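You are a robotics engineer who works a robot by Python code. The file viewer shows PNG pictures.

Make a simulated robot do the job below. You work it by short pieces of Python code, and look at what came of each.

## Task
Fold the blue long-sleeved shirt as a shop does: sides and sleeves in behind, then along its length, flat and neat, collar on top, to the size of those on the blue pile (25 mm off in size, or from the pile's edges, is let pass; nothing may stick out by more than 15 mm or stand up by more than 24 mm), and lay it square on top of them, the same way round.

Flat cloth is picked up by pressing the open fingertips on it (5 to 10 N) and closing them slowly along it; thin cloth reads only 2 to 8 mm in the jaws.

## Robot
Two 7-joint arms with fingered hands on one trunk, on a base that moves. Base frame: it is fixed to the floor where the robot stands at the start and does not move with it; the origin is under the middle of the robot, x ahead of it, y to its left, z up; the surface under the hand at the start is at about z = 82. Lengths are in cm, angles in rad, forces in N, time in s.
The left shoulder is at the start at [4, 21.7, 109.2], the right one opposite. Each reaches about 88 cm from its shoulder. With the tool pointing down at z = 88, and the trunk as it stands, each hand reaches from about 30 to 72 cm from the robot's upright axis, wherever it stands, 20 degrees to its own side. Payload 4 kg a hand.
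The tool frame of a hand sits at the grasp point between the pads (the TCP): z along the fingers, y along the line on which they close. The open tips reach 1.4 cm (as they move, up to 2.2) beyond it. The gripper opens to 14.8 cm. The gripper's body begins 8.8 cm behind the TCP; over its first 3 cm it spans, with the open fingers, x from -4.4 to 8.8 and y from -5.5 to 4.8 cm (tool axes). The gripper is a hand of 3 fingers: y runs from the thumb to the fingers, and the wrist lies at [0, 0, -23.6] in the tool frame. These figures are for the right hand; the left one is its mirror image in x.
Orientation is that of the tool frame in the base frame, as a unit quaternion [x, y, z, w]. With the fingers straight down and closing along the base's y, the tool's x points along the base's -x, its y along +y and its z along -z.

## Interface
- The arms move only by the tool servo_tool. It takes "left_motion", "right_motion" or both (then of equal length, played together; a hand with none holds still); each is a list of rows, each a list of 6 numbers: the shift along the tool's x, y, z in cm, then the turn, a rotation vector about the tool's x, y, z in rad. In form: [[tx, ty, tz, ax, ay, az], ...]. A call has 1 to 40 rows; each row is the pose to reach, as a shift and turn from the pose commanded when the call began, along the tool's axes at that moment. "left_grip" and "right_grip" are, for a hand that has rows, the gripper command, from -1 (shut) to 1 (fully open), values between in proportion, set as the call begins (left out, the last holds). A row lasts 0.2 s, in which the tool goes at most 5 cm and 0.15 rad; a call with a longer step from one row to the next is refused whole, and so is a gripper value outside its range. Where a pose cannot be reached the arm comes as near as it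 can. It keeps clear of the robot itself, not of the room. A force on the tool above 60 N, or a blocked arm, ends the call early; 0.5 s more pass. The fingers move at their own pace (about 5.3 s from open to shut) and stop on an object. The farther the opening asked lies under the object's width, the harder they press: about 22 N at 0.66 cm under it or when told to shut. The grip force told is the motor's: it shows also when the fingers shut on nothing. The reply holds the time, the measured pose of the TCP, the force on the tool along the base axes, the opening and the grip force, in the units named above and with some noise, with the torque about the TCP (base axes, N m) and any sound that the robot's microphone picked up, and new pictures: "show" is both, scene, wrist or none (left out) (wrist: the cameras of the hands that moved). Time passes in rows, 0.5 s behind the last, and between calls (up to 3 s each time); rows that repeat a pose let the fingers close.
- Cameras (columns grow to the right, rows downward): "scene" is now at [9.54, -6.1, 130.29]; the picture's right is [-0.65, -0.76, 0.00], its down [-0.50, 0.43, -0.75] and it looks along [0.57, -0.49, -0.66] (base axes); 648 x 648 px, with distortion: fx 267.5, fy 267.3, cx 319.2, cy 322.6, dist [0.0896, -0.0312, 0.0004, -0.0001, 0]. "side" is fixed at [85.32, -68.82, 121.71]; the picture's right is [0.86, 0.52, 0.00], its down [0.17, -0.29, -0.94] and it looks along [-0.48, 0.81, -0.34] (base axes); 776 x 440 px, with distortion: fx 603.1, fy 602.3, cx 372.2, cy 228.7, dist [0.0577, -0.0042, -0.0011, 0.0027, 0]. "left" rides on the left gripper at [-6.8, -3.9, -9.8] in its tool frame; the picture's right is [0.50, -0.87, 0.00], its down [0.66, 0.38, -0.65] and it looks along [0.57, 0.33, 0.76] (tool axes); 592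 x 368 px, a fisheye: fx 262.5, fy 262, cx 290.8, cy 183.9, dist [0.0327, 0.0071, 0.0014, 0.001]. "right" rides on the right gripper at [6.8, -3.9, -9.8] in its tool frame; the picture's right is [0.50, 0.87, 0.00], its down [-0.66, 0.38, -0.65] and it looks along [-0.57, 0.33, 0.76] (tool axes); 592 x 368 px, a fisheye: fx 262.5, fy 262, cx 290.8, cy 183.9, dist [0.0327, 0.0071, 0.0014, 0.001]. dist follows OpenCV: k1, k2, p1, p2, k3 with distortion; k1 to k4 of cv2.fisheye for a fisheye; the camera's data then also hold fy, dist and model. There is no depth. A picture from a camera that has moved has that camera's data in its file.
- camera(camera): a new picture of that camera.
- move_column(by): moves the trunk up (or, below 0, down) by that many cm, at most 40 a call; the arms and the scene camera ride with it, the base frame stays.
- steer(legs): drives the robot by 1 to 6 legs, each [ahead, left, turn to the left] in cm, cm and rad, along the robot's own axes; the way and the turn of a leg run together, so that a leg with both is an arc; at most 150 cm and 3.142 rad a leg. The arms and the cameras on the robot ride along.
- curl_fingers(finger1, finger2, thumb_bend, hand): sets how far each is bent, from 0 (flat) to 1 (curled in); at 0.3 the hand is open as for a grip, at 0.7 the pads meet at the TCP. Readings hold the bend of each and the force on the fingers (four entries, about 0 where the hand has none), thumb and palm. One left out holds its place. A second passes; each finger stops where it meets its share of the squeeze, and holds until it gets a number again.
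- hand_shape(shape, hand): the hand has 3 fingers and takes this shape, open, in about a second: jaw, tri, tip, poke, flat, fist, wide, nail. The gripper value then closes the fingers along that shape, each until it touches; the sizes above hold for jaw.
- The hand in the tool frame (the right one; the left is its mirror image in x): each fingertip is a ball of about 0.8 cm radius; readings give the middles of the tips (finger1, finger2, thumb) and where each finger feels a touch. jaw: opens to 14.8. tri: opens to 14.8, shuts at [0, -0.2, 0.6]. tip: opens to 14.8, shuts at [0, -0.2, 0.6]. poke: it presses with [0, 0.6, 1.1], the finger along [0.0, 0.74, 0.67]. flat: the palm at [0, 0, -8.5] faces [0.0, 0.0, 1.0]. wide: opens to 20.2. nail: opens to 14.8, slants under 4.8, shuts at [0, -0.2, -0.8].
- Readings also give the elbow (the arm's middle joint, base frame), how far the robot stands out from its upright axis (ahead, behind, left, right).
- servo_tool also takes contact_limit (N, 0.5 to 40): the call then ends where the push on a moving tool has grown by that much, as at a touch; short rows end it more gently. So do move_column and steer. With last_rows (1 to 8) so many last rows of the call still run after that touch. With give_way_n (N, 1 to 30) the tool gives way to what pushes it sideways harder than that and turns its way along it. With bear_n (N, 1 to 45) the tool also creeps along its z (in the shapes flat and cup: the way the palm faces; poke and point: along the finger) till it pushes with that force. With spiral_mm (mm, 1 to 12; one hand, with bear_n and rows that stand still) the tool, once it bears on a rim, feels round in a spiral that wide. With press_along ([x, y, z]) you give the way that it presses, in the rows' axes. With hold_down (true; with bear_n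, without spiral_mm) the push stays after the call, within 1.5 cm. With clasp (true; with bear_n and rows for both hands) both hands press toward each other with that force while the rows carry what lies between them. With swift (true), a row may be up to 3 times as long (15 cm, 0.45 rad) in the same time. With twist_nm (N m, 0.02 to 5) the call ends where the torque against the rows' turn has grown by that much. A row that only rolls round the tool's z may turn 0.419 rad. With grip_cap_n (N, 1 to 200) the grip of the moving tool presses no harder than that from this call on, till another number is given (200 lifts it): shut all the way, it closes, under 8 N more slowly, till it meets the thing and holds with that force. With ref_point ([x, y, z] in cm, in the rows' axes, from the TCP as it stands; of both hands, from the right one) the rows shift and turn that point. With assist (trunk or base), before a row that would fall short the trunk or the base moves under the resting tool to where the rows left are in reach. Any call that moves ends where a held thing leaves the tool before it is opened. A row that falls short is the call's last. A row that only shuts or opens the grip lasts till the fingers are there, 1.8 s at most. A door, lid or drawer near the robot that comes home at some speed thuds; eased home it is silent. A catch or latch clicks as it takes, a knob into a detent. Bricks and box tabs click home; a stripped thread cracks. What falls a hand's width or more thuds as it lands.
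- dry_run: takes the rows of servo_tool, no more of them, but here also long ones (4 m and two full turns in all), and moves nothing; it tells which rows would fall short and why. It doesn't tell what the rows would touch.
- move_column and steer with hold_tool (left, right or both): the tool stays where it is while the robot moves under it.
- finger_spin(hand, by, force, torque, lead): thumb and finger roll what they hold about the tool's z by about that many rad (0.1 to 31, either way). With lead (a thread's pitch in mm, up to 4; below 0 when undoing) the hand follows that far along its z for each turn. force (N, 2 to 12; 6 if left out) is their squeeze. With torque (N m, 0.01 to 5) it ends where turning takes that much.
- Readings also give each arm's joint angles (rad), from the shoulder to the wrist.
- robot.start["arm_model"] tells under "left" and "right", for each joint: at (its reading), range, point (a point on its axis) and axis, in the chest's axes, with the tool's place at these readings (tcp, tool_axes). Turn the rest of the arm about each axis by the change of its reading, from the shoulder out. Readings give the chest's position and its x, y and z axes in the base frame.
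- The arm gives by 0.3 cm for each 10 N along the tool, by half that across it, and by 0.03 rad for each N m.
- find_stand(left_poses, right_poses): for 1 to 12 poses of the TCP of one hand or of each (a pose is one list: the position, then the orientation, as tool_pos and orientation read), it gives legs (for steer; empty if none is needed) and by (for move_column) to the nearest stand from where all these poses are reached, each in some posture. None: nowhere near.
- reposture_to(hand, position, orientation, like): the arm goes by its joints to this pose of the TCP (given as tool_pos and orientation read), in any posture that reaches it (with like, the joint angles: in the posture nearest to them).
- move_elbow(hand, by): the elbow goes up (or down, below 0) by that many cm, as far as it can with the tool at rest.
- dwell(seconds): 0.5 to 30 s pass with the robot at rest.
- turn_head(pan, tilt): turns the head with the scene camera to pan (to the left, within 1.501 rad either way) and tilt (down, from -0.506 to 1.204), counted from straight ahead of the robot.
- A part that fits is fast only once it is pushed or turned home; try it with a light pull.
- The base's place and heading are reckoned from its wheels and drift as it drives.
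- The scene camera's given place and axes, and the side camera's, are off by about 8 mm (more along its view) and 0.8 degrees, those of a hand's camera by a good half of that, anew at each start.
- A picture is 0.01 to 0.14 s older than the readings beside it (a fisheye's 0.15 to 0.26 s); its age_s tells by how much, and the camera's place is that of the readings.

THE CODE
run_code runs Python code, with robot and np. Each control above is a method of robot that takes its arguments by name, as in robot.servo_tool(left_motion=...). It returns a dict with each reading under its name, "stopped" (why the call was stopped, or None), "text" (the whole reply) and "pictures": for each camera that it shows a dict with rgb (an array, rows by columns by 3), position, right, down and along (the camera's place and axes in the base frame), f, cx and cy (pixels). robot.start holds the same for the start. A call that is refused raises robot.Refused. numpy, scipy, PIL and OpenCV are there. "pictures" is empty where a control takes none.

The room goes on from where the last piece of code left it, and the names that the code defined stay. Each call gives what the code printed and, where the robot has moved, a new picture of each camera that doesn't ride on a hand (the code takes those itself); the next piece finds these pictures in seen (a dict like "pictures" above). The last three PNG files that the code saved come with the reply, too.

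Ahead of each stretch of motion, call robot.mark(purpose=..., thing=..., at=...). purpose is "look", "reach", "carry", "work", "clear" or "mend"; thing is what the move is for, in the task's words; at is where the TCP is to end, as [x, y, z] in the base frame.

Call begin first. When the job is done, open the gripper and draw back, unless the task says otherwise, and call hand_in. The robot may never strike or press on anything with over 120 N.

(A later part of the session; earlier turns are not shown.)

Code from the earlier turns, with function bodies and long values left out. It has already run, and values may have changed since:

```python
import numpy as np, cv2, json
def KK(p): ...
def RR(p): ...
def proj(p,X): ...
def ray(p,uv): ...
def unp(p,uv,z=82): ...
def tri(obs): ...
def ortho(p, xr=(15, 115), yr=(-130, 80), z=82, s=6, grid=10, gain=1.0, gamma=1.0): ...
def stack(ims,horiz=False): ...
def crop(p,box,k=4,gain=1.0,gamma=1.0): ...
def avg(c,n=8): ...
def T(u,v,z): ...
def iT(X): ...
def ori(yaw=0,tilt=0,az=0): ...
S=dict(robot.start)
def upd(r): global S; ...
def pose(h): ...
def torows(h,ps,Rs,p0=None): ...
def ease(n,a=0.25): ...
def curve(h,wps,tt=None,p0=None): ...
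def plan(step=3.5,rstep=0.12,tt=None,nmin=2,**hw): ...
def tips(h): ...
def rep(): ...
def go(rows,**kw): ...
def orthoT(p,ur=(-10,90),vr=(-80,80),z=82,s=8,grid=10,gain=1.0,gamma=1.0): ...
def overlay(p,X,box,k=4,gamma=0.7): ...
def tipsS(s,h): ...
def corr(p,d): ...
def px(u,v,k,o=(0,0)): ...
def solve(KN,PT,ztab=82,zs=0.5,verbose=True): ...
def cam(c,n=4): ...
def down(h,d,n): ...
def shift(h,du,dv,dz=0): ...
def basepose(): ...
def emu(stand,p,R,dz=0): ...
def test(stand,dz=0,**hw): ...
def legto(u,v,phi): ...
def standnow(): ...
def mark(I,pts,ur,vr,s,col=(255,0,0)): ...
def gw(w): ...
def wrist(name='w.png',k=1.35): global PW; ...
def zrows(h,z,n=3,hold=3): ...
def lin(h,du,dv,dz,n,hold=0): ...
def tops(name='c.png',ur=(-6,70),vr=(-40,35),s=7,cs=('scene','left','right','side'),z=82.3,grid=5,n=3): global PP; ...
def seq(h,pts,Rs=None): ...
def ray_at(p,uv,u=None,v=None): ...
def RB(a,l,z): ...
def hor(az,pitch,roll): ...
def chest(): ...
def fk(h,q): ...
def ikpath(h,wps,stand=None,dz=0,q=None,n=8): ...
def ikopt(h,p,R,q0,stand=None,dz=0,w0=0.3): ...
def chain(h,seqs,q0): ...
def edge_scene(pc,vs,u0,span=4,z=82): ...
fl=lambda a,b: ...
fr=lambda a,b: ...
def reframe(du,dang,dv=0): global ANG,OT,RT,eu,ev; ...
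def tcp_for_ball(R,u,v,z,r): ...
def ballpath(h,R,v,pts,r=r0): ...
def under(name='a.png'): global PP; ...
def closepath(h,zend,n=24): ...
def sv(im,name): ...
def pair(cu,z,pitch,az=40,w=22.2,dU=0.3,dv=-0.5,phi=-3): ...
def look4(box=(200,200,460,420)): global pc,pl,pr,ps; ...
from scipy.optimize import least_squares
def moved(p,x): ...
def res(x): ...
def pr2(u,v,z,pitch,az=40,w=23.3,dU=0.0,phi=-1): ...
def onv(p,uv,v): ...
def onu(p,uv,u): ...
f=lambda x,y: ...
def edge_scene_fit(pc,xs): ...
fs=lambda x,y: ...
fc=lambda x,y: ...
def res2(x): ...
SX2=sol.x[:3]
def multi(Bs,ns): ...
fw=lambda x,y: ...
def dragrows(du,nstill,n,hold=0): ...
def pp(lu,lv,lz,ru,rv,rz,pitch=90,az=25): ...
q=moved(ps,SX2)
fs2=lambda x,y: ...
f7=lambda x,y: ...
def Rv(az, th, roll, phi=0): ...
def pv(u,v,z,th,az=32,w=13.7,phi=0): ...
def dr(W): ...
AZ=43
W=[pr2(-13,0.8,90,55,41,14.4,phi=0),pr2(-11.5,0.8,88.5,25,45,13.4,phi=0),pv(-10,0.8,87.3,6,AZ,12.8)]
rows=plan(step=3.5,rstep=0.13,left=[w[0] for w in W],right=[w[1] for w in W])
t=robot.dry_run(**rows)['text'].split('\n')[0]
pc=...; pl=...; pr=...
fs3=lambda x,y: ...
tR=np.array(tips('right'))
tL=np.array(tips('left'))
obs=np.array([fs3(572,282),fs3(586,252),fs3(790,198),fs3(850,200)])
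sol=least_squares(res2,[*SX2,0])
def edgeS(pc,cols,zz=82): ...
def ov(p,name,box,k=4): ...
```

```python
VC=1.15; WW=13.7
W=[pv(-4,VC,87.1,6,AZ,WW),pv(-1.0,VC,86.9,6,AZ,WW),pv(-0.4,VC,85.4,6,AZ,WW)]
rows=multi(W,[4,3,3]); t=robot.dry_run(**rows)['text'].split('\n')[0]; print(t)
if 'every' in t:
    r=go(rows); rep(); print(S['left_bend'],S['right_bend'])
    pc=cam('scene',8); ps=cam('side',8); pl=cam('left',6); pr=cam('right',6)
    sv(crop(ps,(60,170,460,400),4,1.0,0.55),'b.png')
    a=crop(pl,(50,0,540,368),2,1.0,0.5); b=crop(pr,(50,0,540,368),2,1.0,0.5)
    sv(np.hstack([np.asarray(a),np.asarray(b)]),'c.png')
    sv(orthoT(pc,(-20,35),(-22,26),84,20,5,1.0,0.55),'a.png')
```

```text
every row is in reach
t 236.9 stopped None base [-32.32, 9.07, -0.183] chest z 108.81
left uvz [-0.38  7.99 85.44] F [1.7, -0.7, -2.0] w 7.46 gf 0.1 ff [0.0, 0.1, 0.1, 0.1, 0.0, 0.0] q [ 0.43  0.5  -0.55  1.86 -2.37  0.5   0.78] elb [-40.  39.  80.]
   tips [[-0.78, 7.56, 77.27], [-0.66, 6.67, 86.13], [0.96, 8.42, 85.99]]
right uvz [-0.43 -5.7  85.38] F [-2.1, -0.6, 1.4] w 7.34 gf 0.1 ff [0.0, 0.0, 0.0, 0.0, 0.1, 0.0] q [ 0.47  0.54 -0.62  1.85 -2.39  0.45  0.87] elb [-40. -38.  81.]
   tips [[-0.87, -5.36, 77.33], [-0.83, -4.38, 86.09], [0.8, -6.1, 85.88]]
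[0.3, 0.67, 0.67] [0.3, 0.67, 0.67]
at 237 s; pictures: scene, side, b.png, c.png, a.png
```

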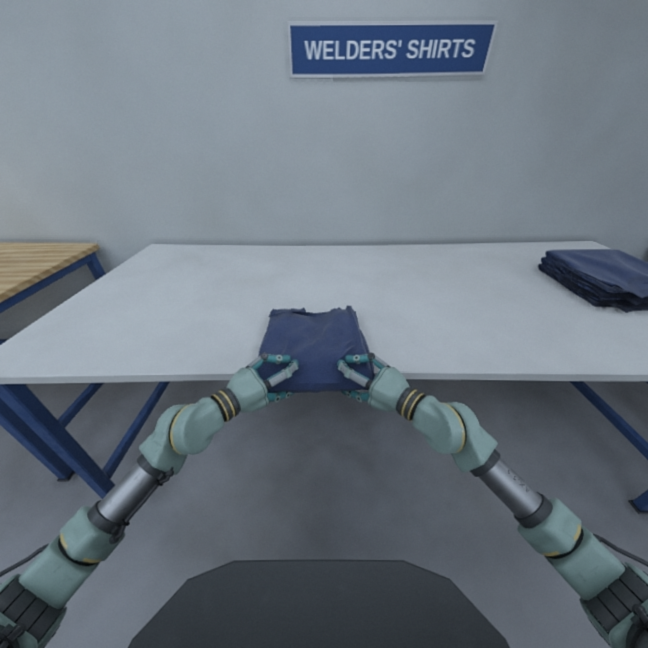

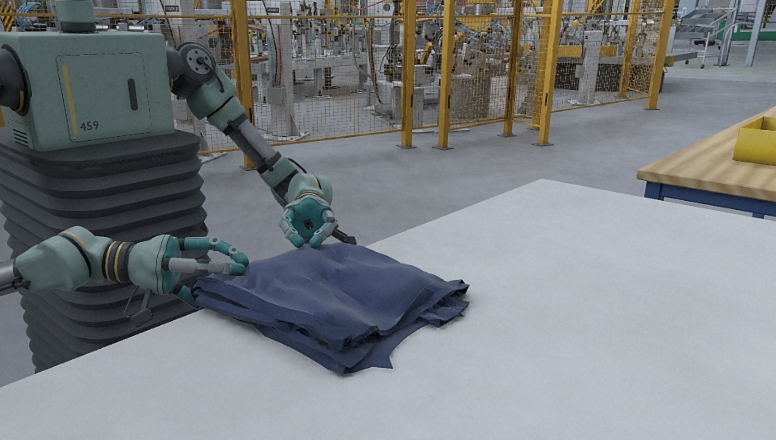

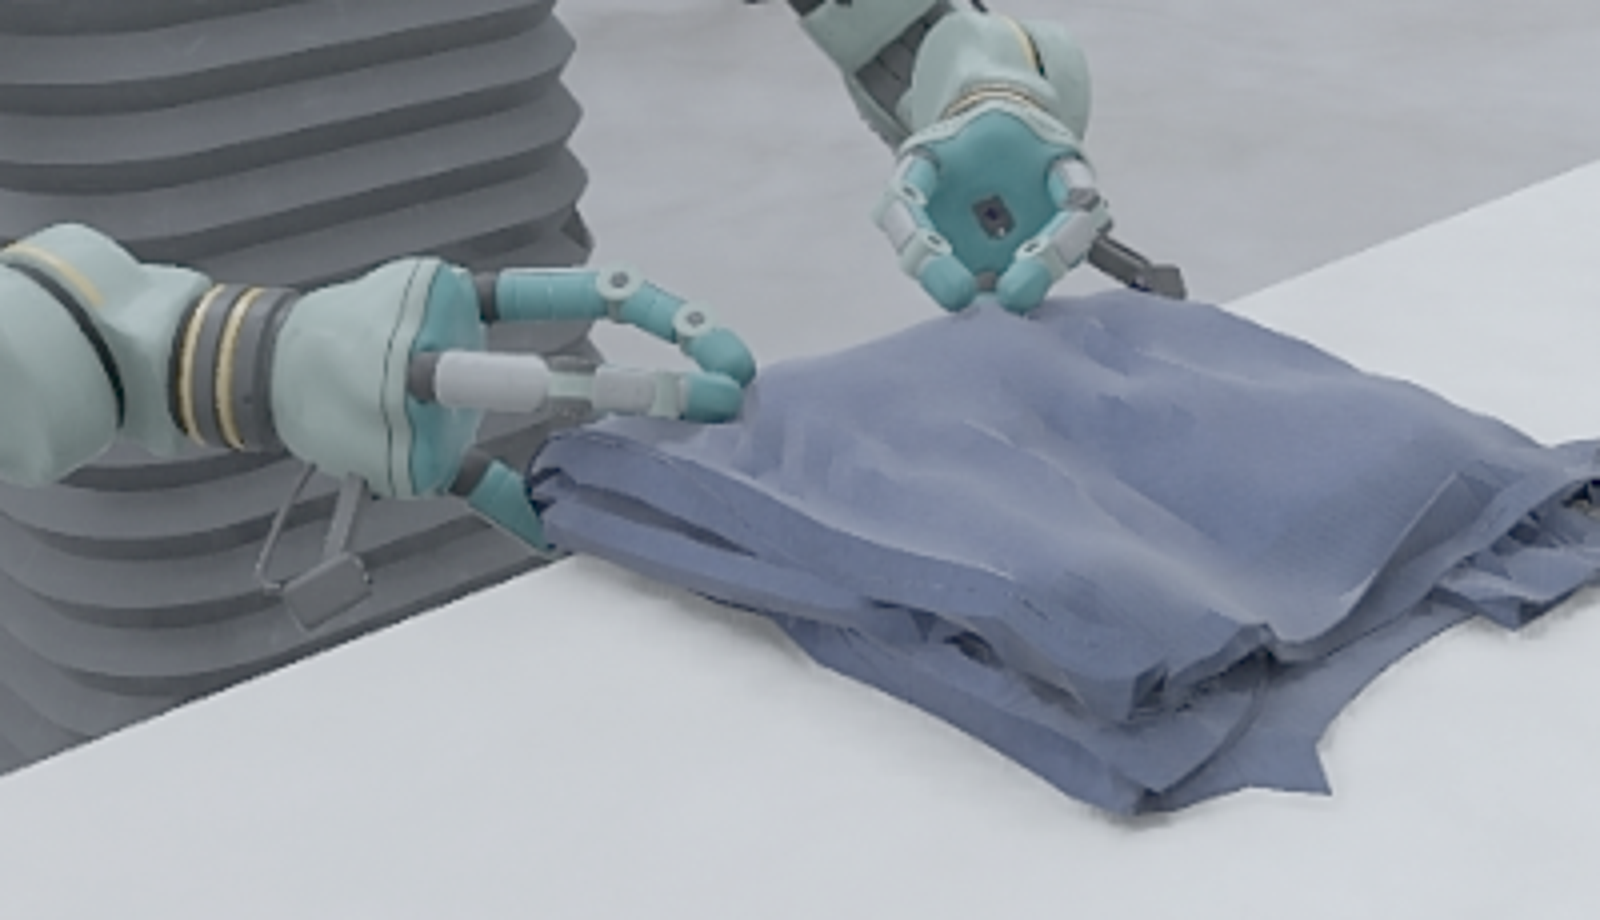

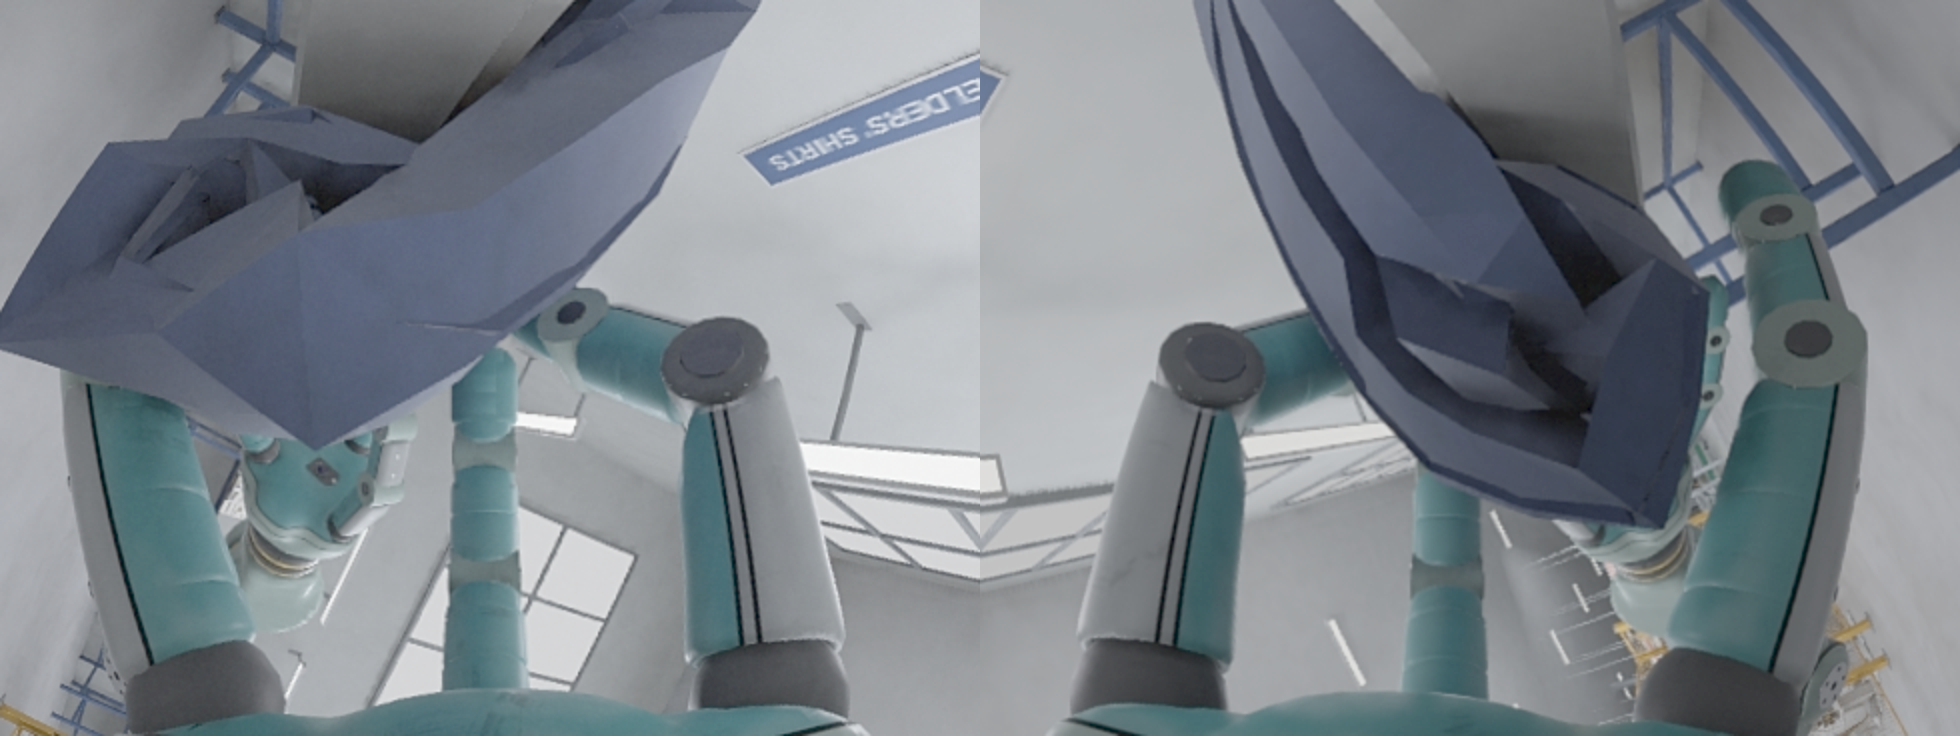

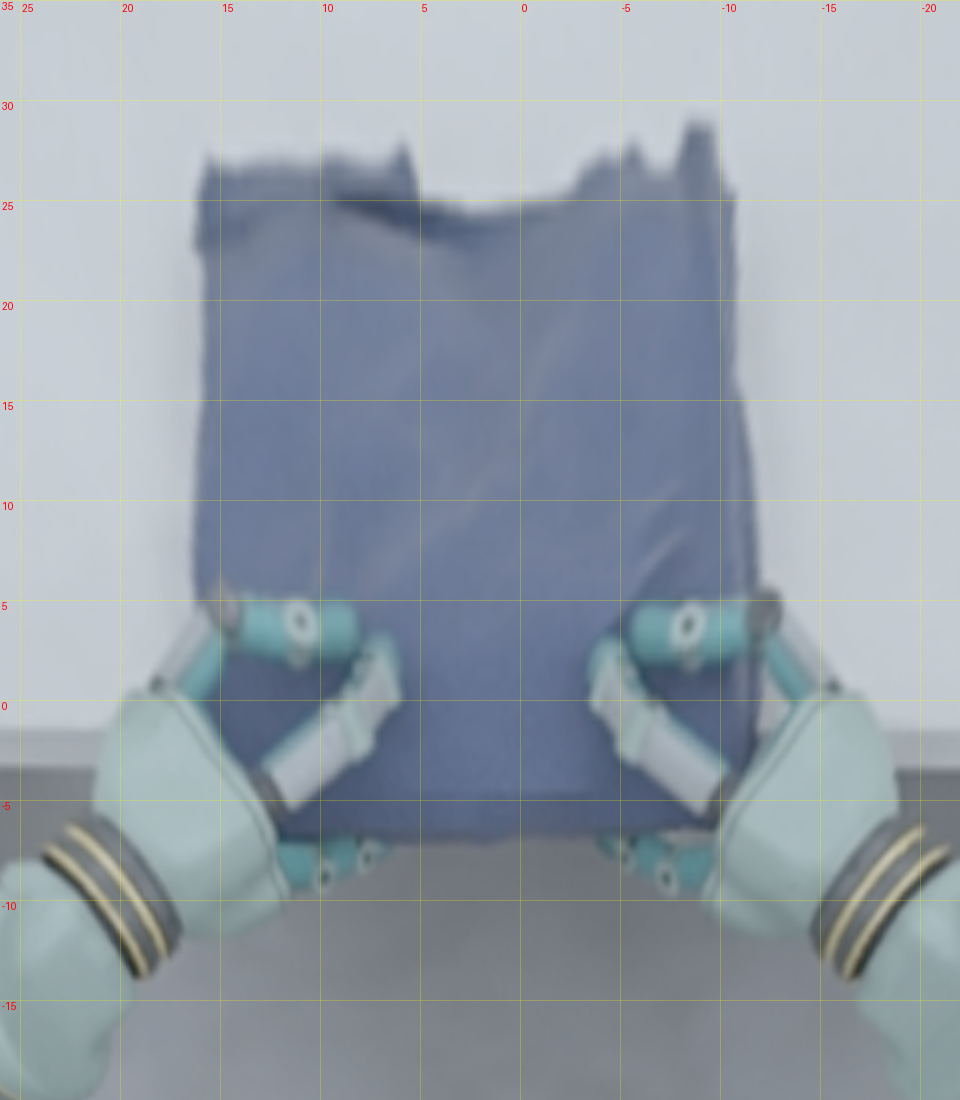

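```python
for h in ['left','right']:
    r=robot.curl_fingers(finger1=0.72,hand=h); upd(r)
rep(); print(S['left_bend'],S['right_bend'])
r=robot.dwell(seconds=1.2); upd(r); rep(); print(S['left_bend'],S['right_bend'], S.get('left_touch'),S.get('right_touch'))
pc=cam('scene',8); ps=cam('side',8); pl=cam('left',6); pr=cam('right',6)
sv(crop(ps,(60,170,460,400),4,1.0,0.55),'b.png')
a=crop(pl,(50,0,540,368),2,1.0,0.5); b=crop(pr,(50,0,540,368),2,1.0,0.5)
sv(np.hstack([np.asarray(a),np.asarray(b)]),'c.png')
sv(orthoT(pc,(-20,35),(-22,26),84,20,5,1.0,0.55),'a.png')
```

```text
t 241.6 stopped None base [-32.32, 9.07, -0.183] chest z 108.8
left uvz [-0.31  8.02 85.47] F [0.2, -1.3, -3.3] w 5.05 gf 3.6 ff [7.2, 0.1, 0.0, 0.0, 0.0, 0.0] q [ 0.43  0.5  -0.54  1.86 -2.38  0.52  0.78] elb [-40.  39.  80.]
   tips [[-0.21, 7.15, 79.75], [-0.59, 6.7, 86.16], [1.03, 8.46, 86.01]]
right uvz [-0.38 -5.68 85.35] F [-3.6, -1.1, -1.6] w 4.92 gf 4.2 ff [7.0, 0.1, 0.1, 0.0, 0.0, 0.0] q [ 0.47  0.54 -0.61  1.85 -2.4   0.47  0.87] elb [-40. -38.  81.]
   tips [[-0.11, -4.92, 79.65], [-0.76, -4.36, 86.06], [0.86, -6.08, 85.84]]
[0.43, 0.67, 0.67] [0.43, 0.67, 0.67]
t 242.9 stopped None base [-32.32, 9.07, -0.183] chest z 108.8
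left uvz [-0.31  8.02 85.47] F [0.1, -1.2, -3.0] w 5.05 gf 3.9 ff [7.2, 0.1, 0.0, 0.0, 0.0, 0.1] q [ 0.43  0.5  -0.54  1.86 -2.38  0.52  0.78] elb [-40.  39.  80.]
   tips [[-0.21, 7.15, 79.75], [-0.59, 6.7, 86.16], [1.03, 8.46, 86.01]]
right uvz [-0.38 -5.67 85.42] F [-3.6, -1.4, -1.4] w 4.97 gf 3.6 ff [7.1, 0.1, 0.1, 0.0, 0.0, 0.1] q [ 0.47  0.54 -0.61  1.86 -2.4   0.47  0.87] elb [-40. -38.  81.]
   tips [[-0.09, -4.92, 79.72], [-0.77, -4.35, 86.13], [0.85, -6.07, 85.91]]
[0.43, 0.67, 0.67] [0.43, 0.67, 0.67] [[-5.48, 2.83, 1.98], None, None] [[5.48, 2.76, 2.01], None, None]
at 243 s; pictures: scene, side, b.png, c.png, a.png
```

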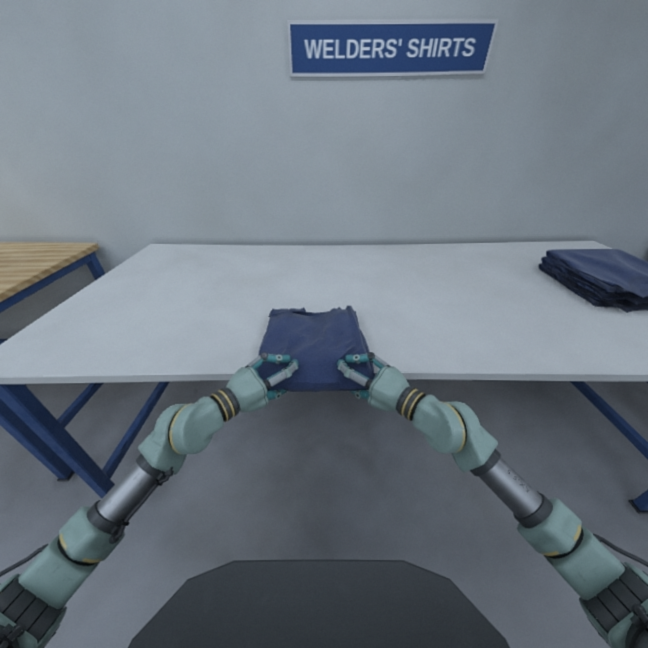

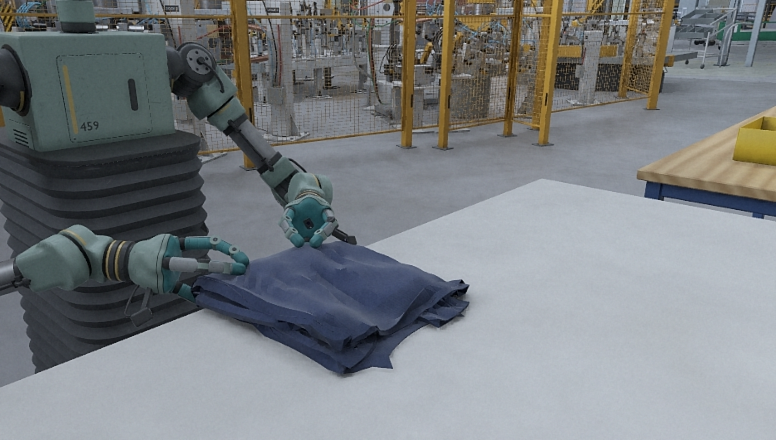

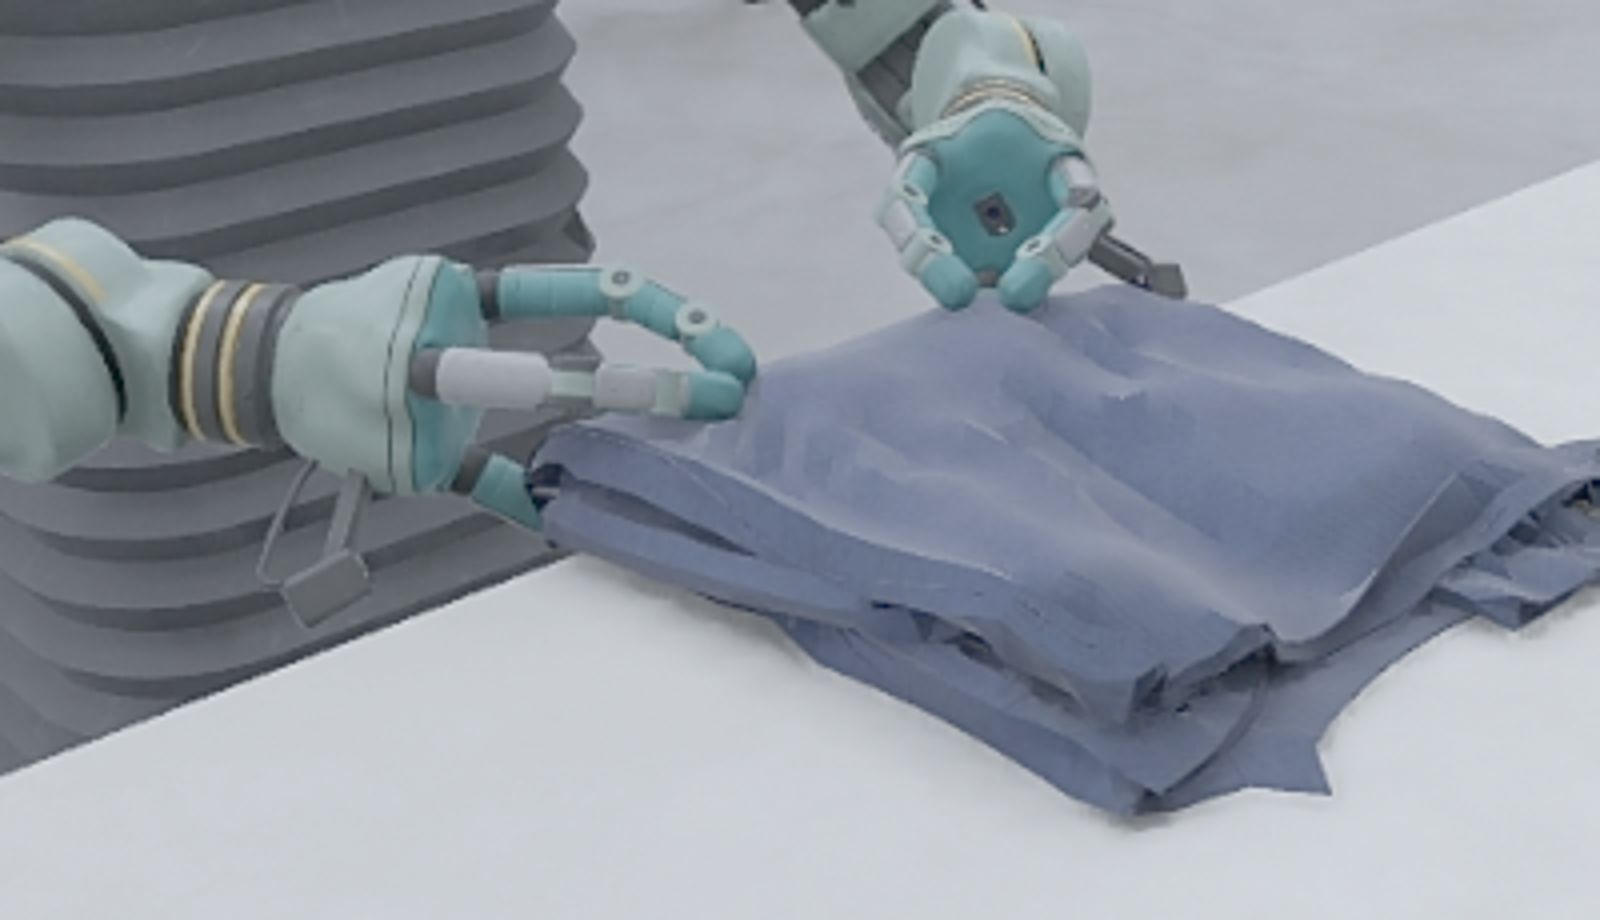

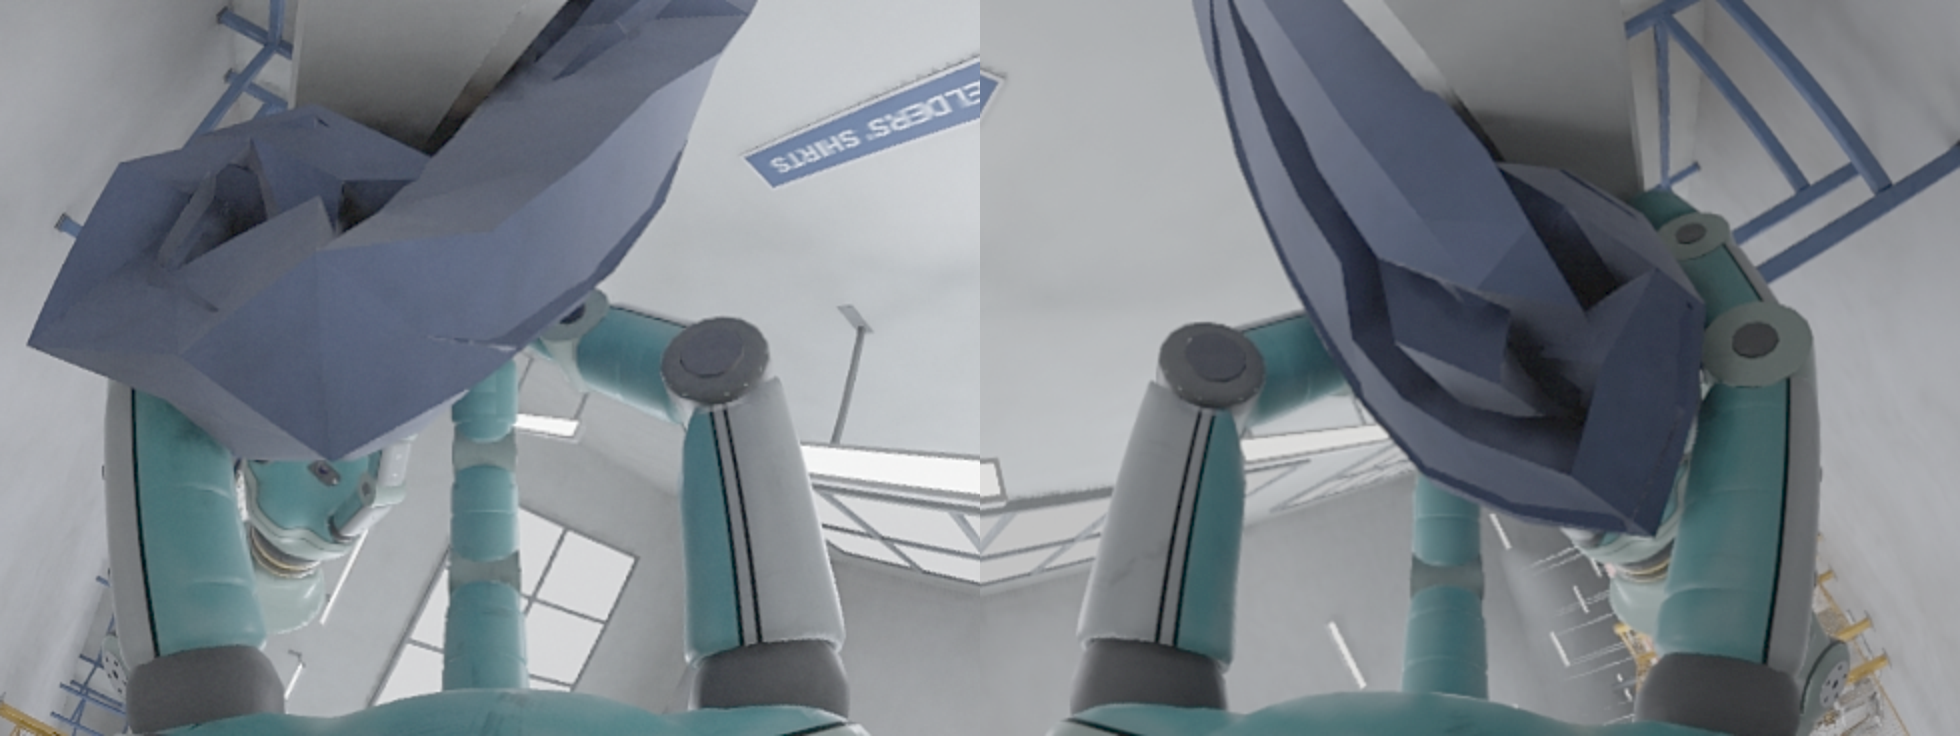

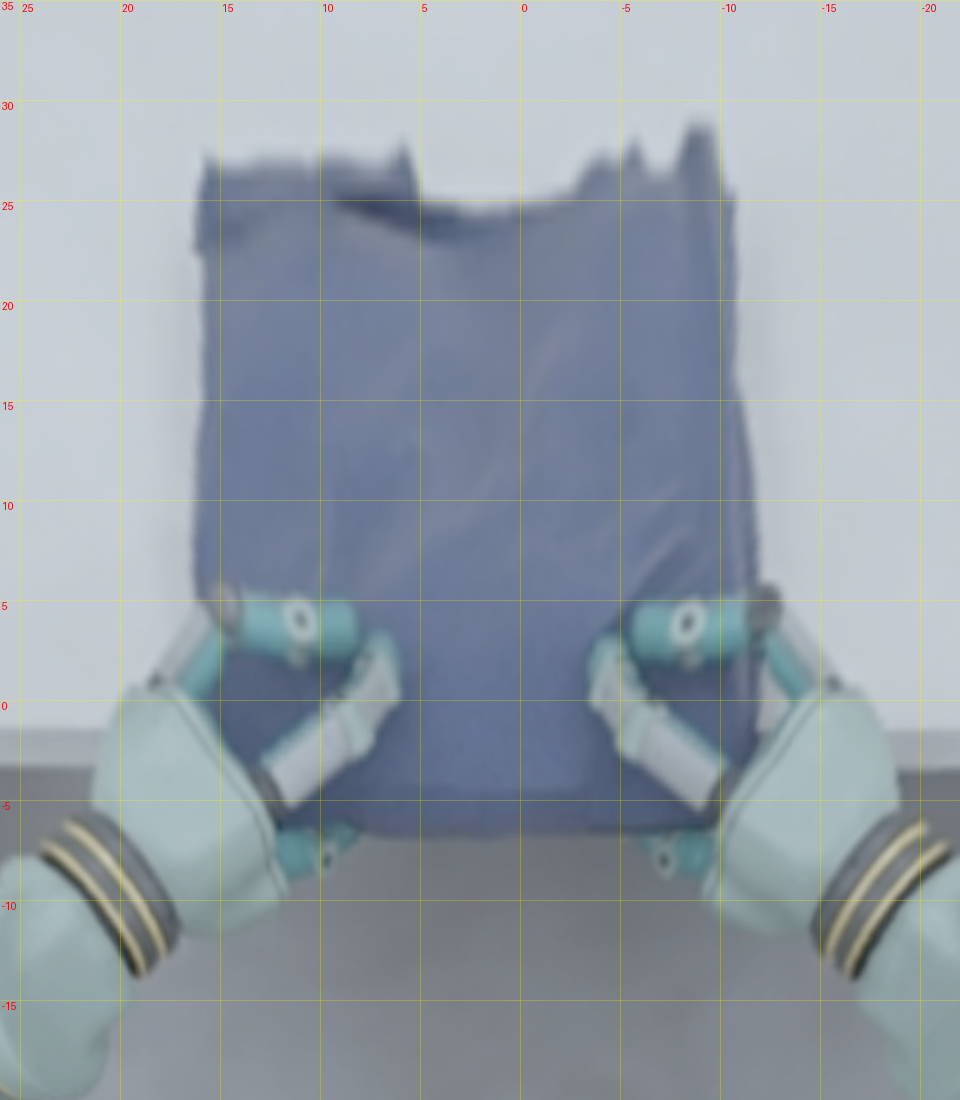

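```python
robot.mark(purpose='mend',thing='fold of the blue shirt (free the lower fingertips from the table edge)',at=[float(x) for x in T(-1.05,-5.7,85.4)])
W=[pv(-1.05,VC,85.4,6,AZ,WW)]*2
rows=multi(W,[2,5]); r=go(rows); rep(); print(S['left_bend'],S['right_bend'], r.get('left_touch'),r.get('right_touch'))
pc=cam('scene',8); ps=cam('side',8); pl=cam('left',6); pr=cam('right',6)
sv(crop(ps,(60,170,460,400),4,1.0,0.55),'b.png')
a=crop(pl,(50,0,540,368),2,1.0,0.5); b=crop(pr,(50,0,540,368),2,1.0,0.5)
sv(np.hstack([np.asarray(a),np.asarray(b)]),'c.png')
```

```text
t 245.3 stopped None base [-32.32, 9.07, -0.183] chest z 108.81
left uvz [-1.09  7.94 85.41] F [0.9, -0.7, -1.4] w 3.52 gf 0.0 ff [0.0, 0.1, 0.0, 0.1, 0.0, 0.0] q [ 0.4   0.5  -0.53  1.88 -2.38  0.51  0.78] elb [-41.  39.  80.]
   tips [[-0.64, 7.08, 81.17], [-1.37, 6.63, 86.1], [0.24, 8.38, 85.97]]
right uvz [-1.1  -5.7  85.35] F [-1.7, -1.4, 0.7] w 3.49 gf 0.1 ff [0.0, 0.0, 0.0, 0.1, 0.1, 0.0] q [ 0.44  0.54 -0.61  1.87 -2.39  0.45  0.87] elb [-41. -38.  81.]
   tips [[-0.65, -4.79, 81.14], [-1.49, -4.39, 86.08], [0.14, -6.1, 85.84]]
[0.51, 0.67, 0.67] [0.51, 0.67, 0.67] None None
at 246 s; pictures: scene, side, b.png, c.png
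```

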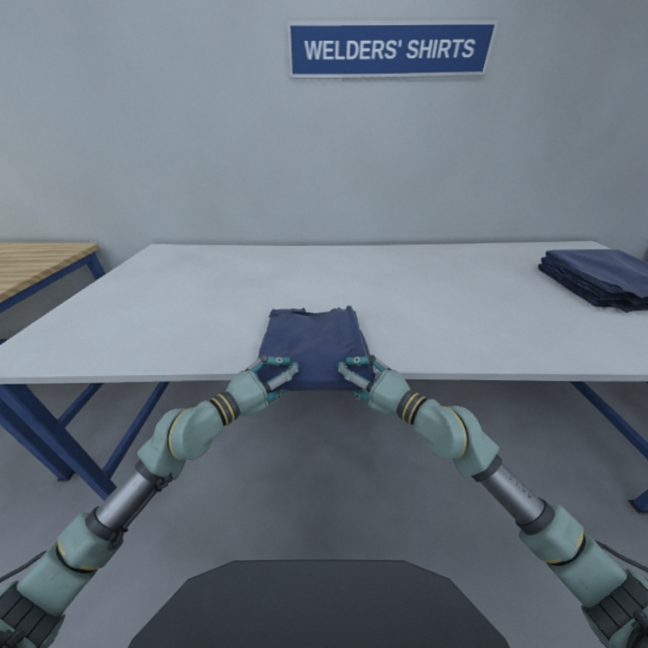

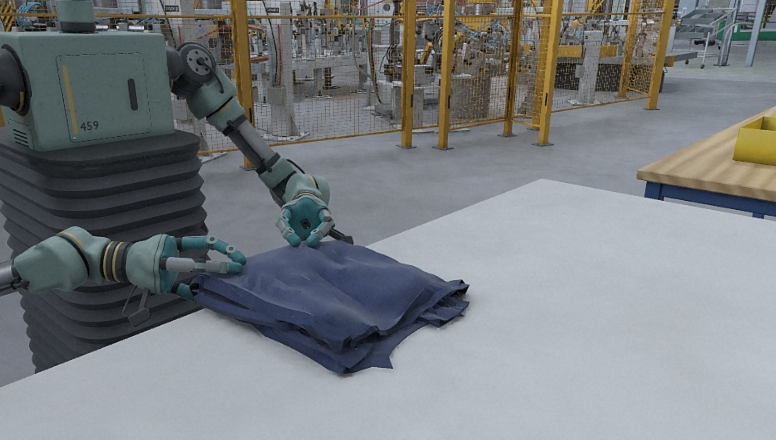

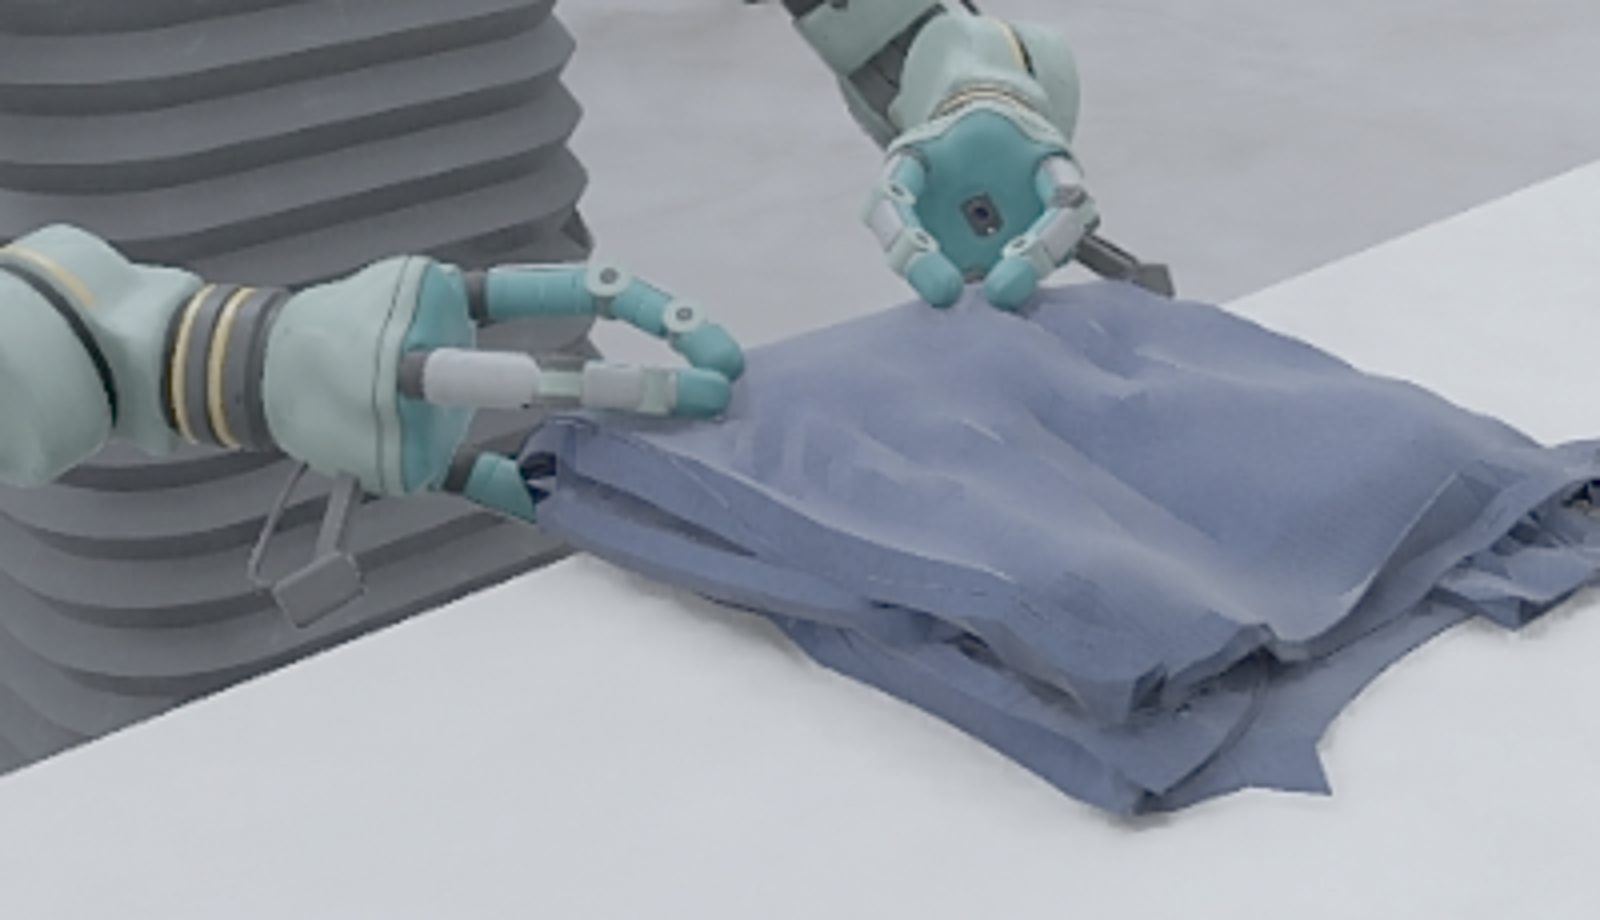

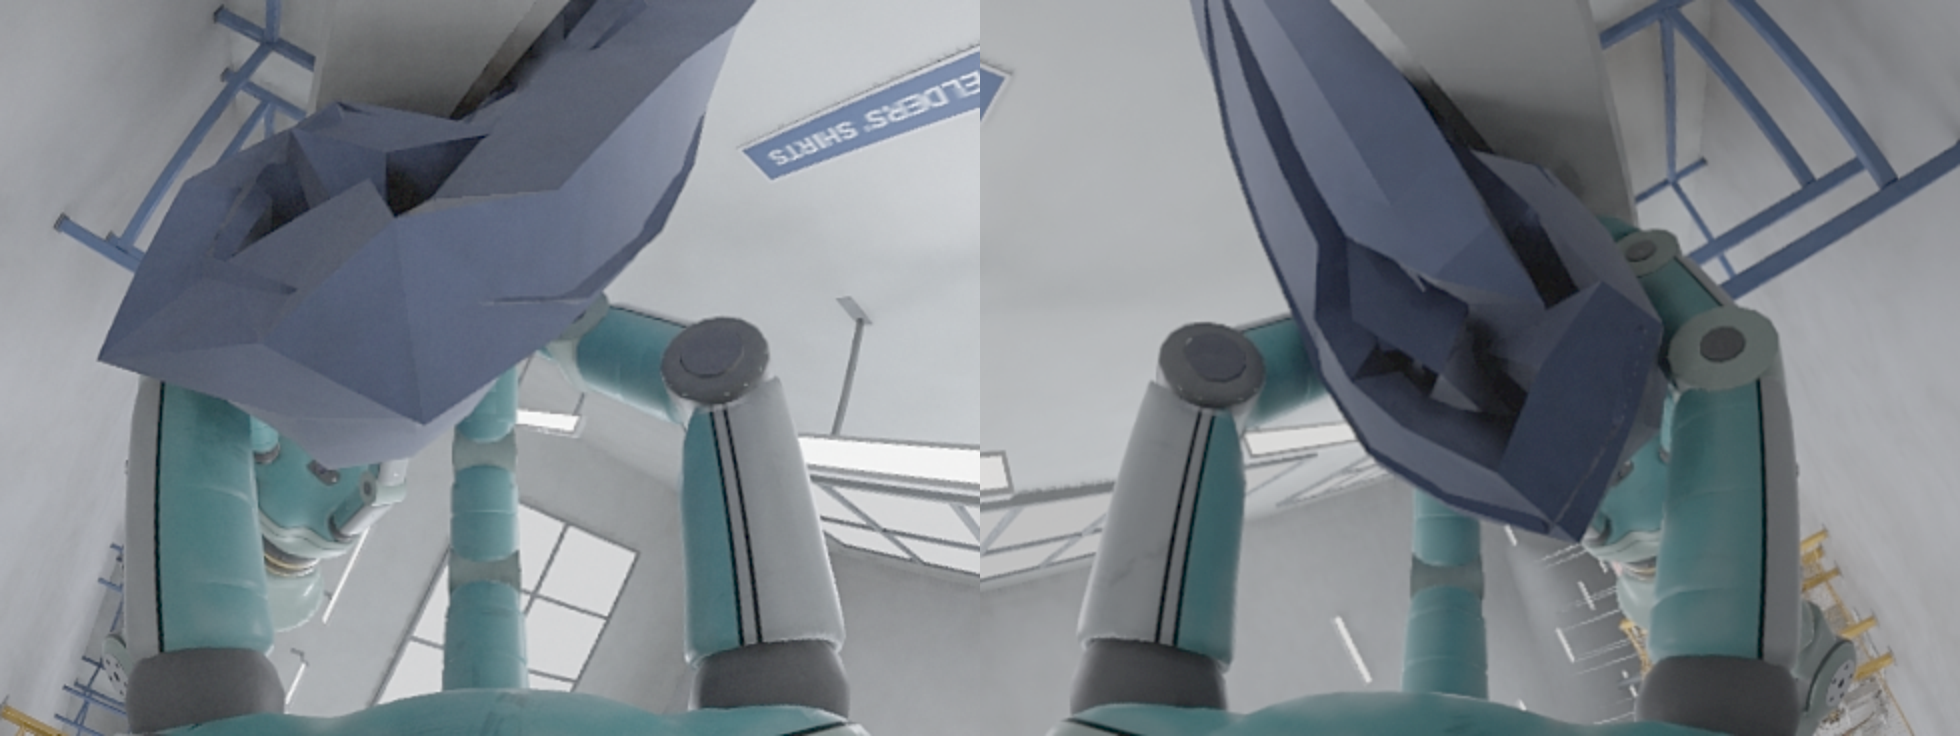

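```python
robot.mark(purpose='reach',thing='fold of the blue shirt (clamp it)',at=[float(x) for x in T(-1.05,-5.7,85.4)])
for h in ['left','right']:
    r=robot.curl_fingers(finger1=0.72,hand=h); upd(r)
rep(); print(S['left_bend'],S['right_bend'], r.get('left_touch'),r.get('right_touch'))
pc=cam('scene',8); ps=cam('side',8); pl=cam('left',6); pr=cam('right',6)
sv(crop(ps,(60,170,460,400),4,1.0,0.55),'b.png')
a=crop(pl,(50,0,540,368),2,1.0,0.5); b=crop(pr,(50,0,540,368),2,1.0,0.5)
sv(np.hstack([np.asarray(a),np.asarray(b)]),'c.png')
```

```text
t 248.5 stopped None base [-32.32, 9.07, -0.183] chest z 108.81
left uvz [-1.07  7.93 85.37] F [1.0, -1.5, -2.0] w 1.32 gf 0.1 ff [0.0, 0.0, 0.1, 0.0, 0.1, 0.0] q [ 0.4   0.5  -0.53  1.88 -2.38  0.51  0.78] elb [-41.  39.  80.]
   tips [[-0.63, 7.24, 83.56], [-1.29, 6.61, 86.39], [0.36, 8.48, 85.96]]
right uvz [-1.08 -5.67 85.35] F [-1.6, -0.8, 0.4] w 1.72 gf 0.0 ff [0.1, 0.1, 0.0, 0.1, 0.0, 0.0] q [ 0.44  0.54 -0.61  1.87 -2.4   0.45  0.87] elb [-41. -38.  81.]
   tips [[-0.62, -4.89, 83.0], [-1.35, -4.44, 86.36], [0.29, -6.14, 85.88]]
[0.64, 0.66, 0.67] [0.61, 0.66, 0.67] None None
at 252 s; pictures: scene, side, b.png, c.png
```

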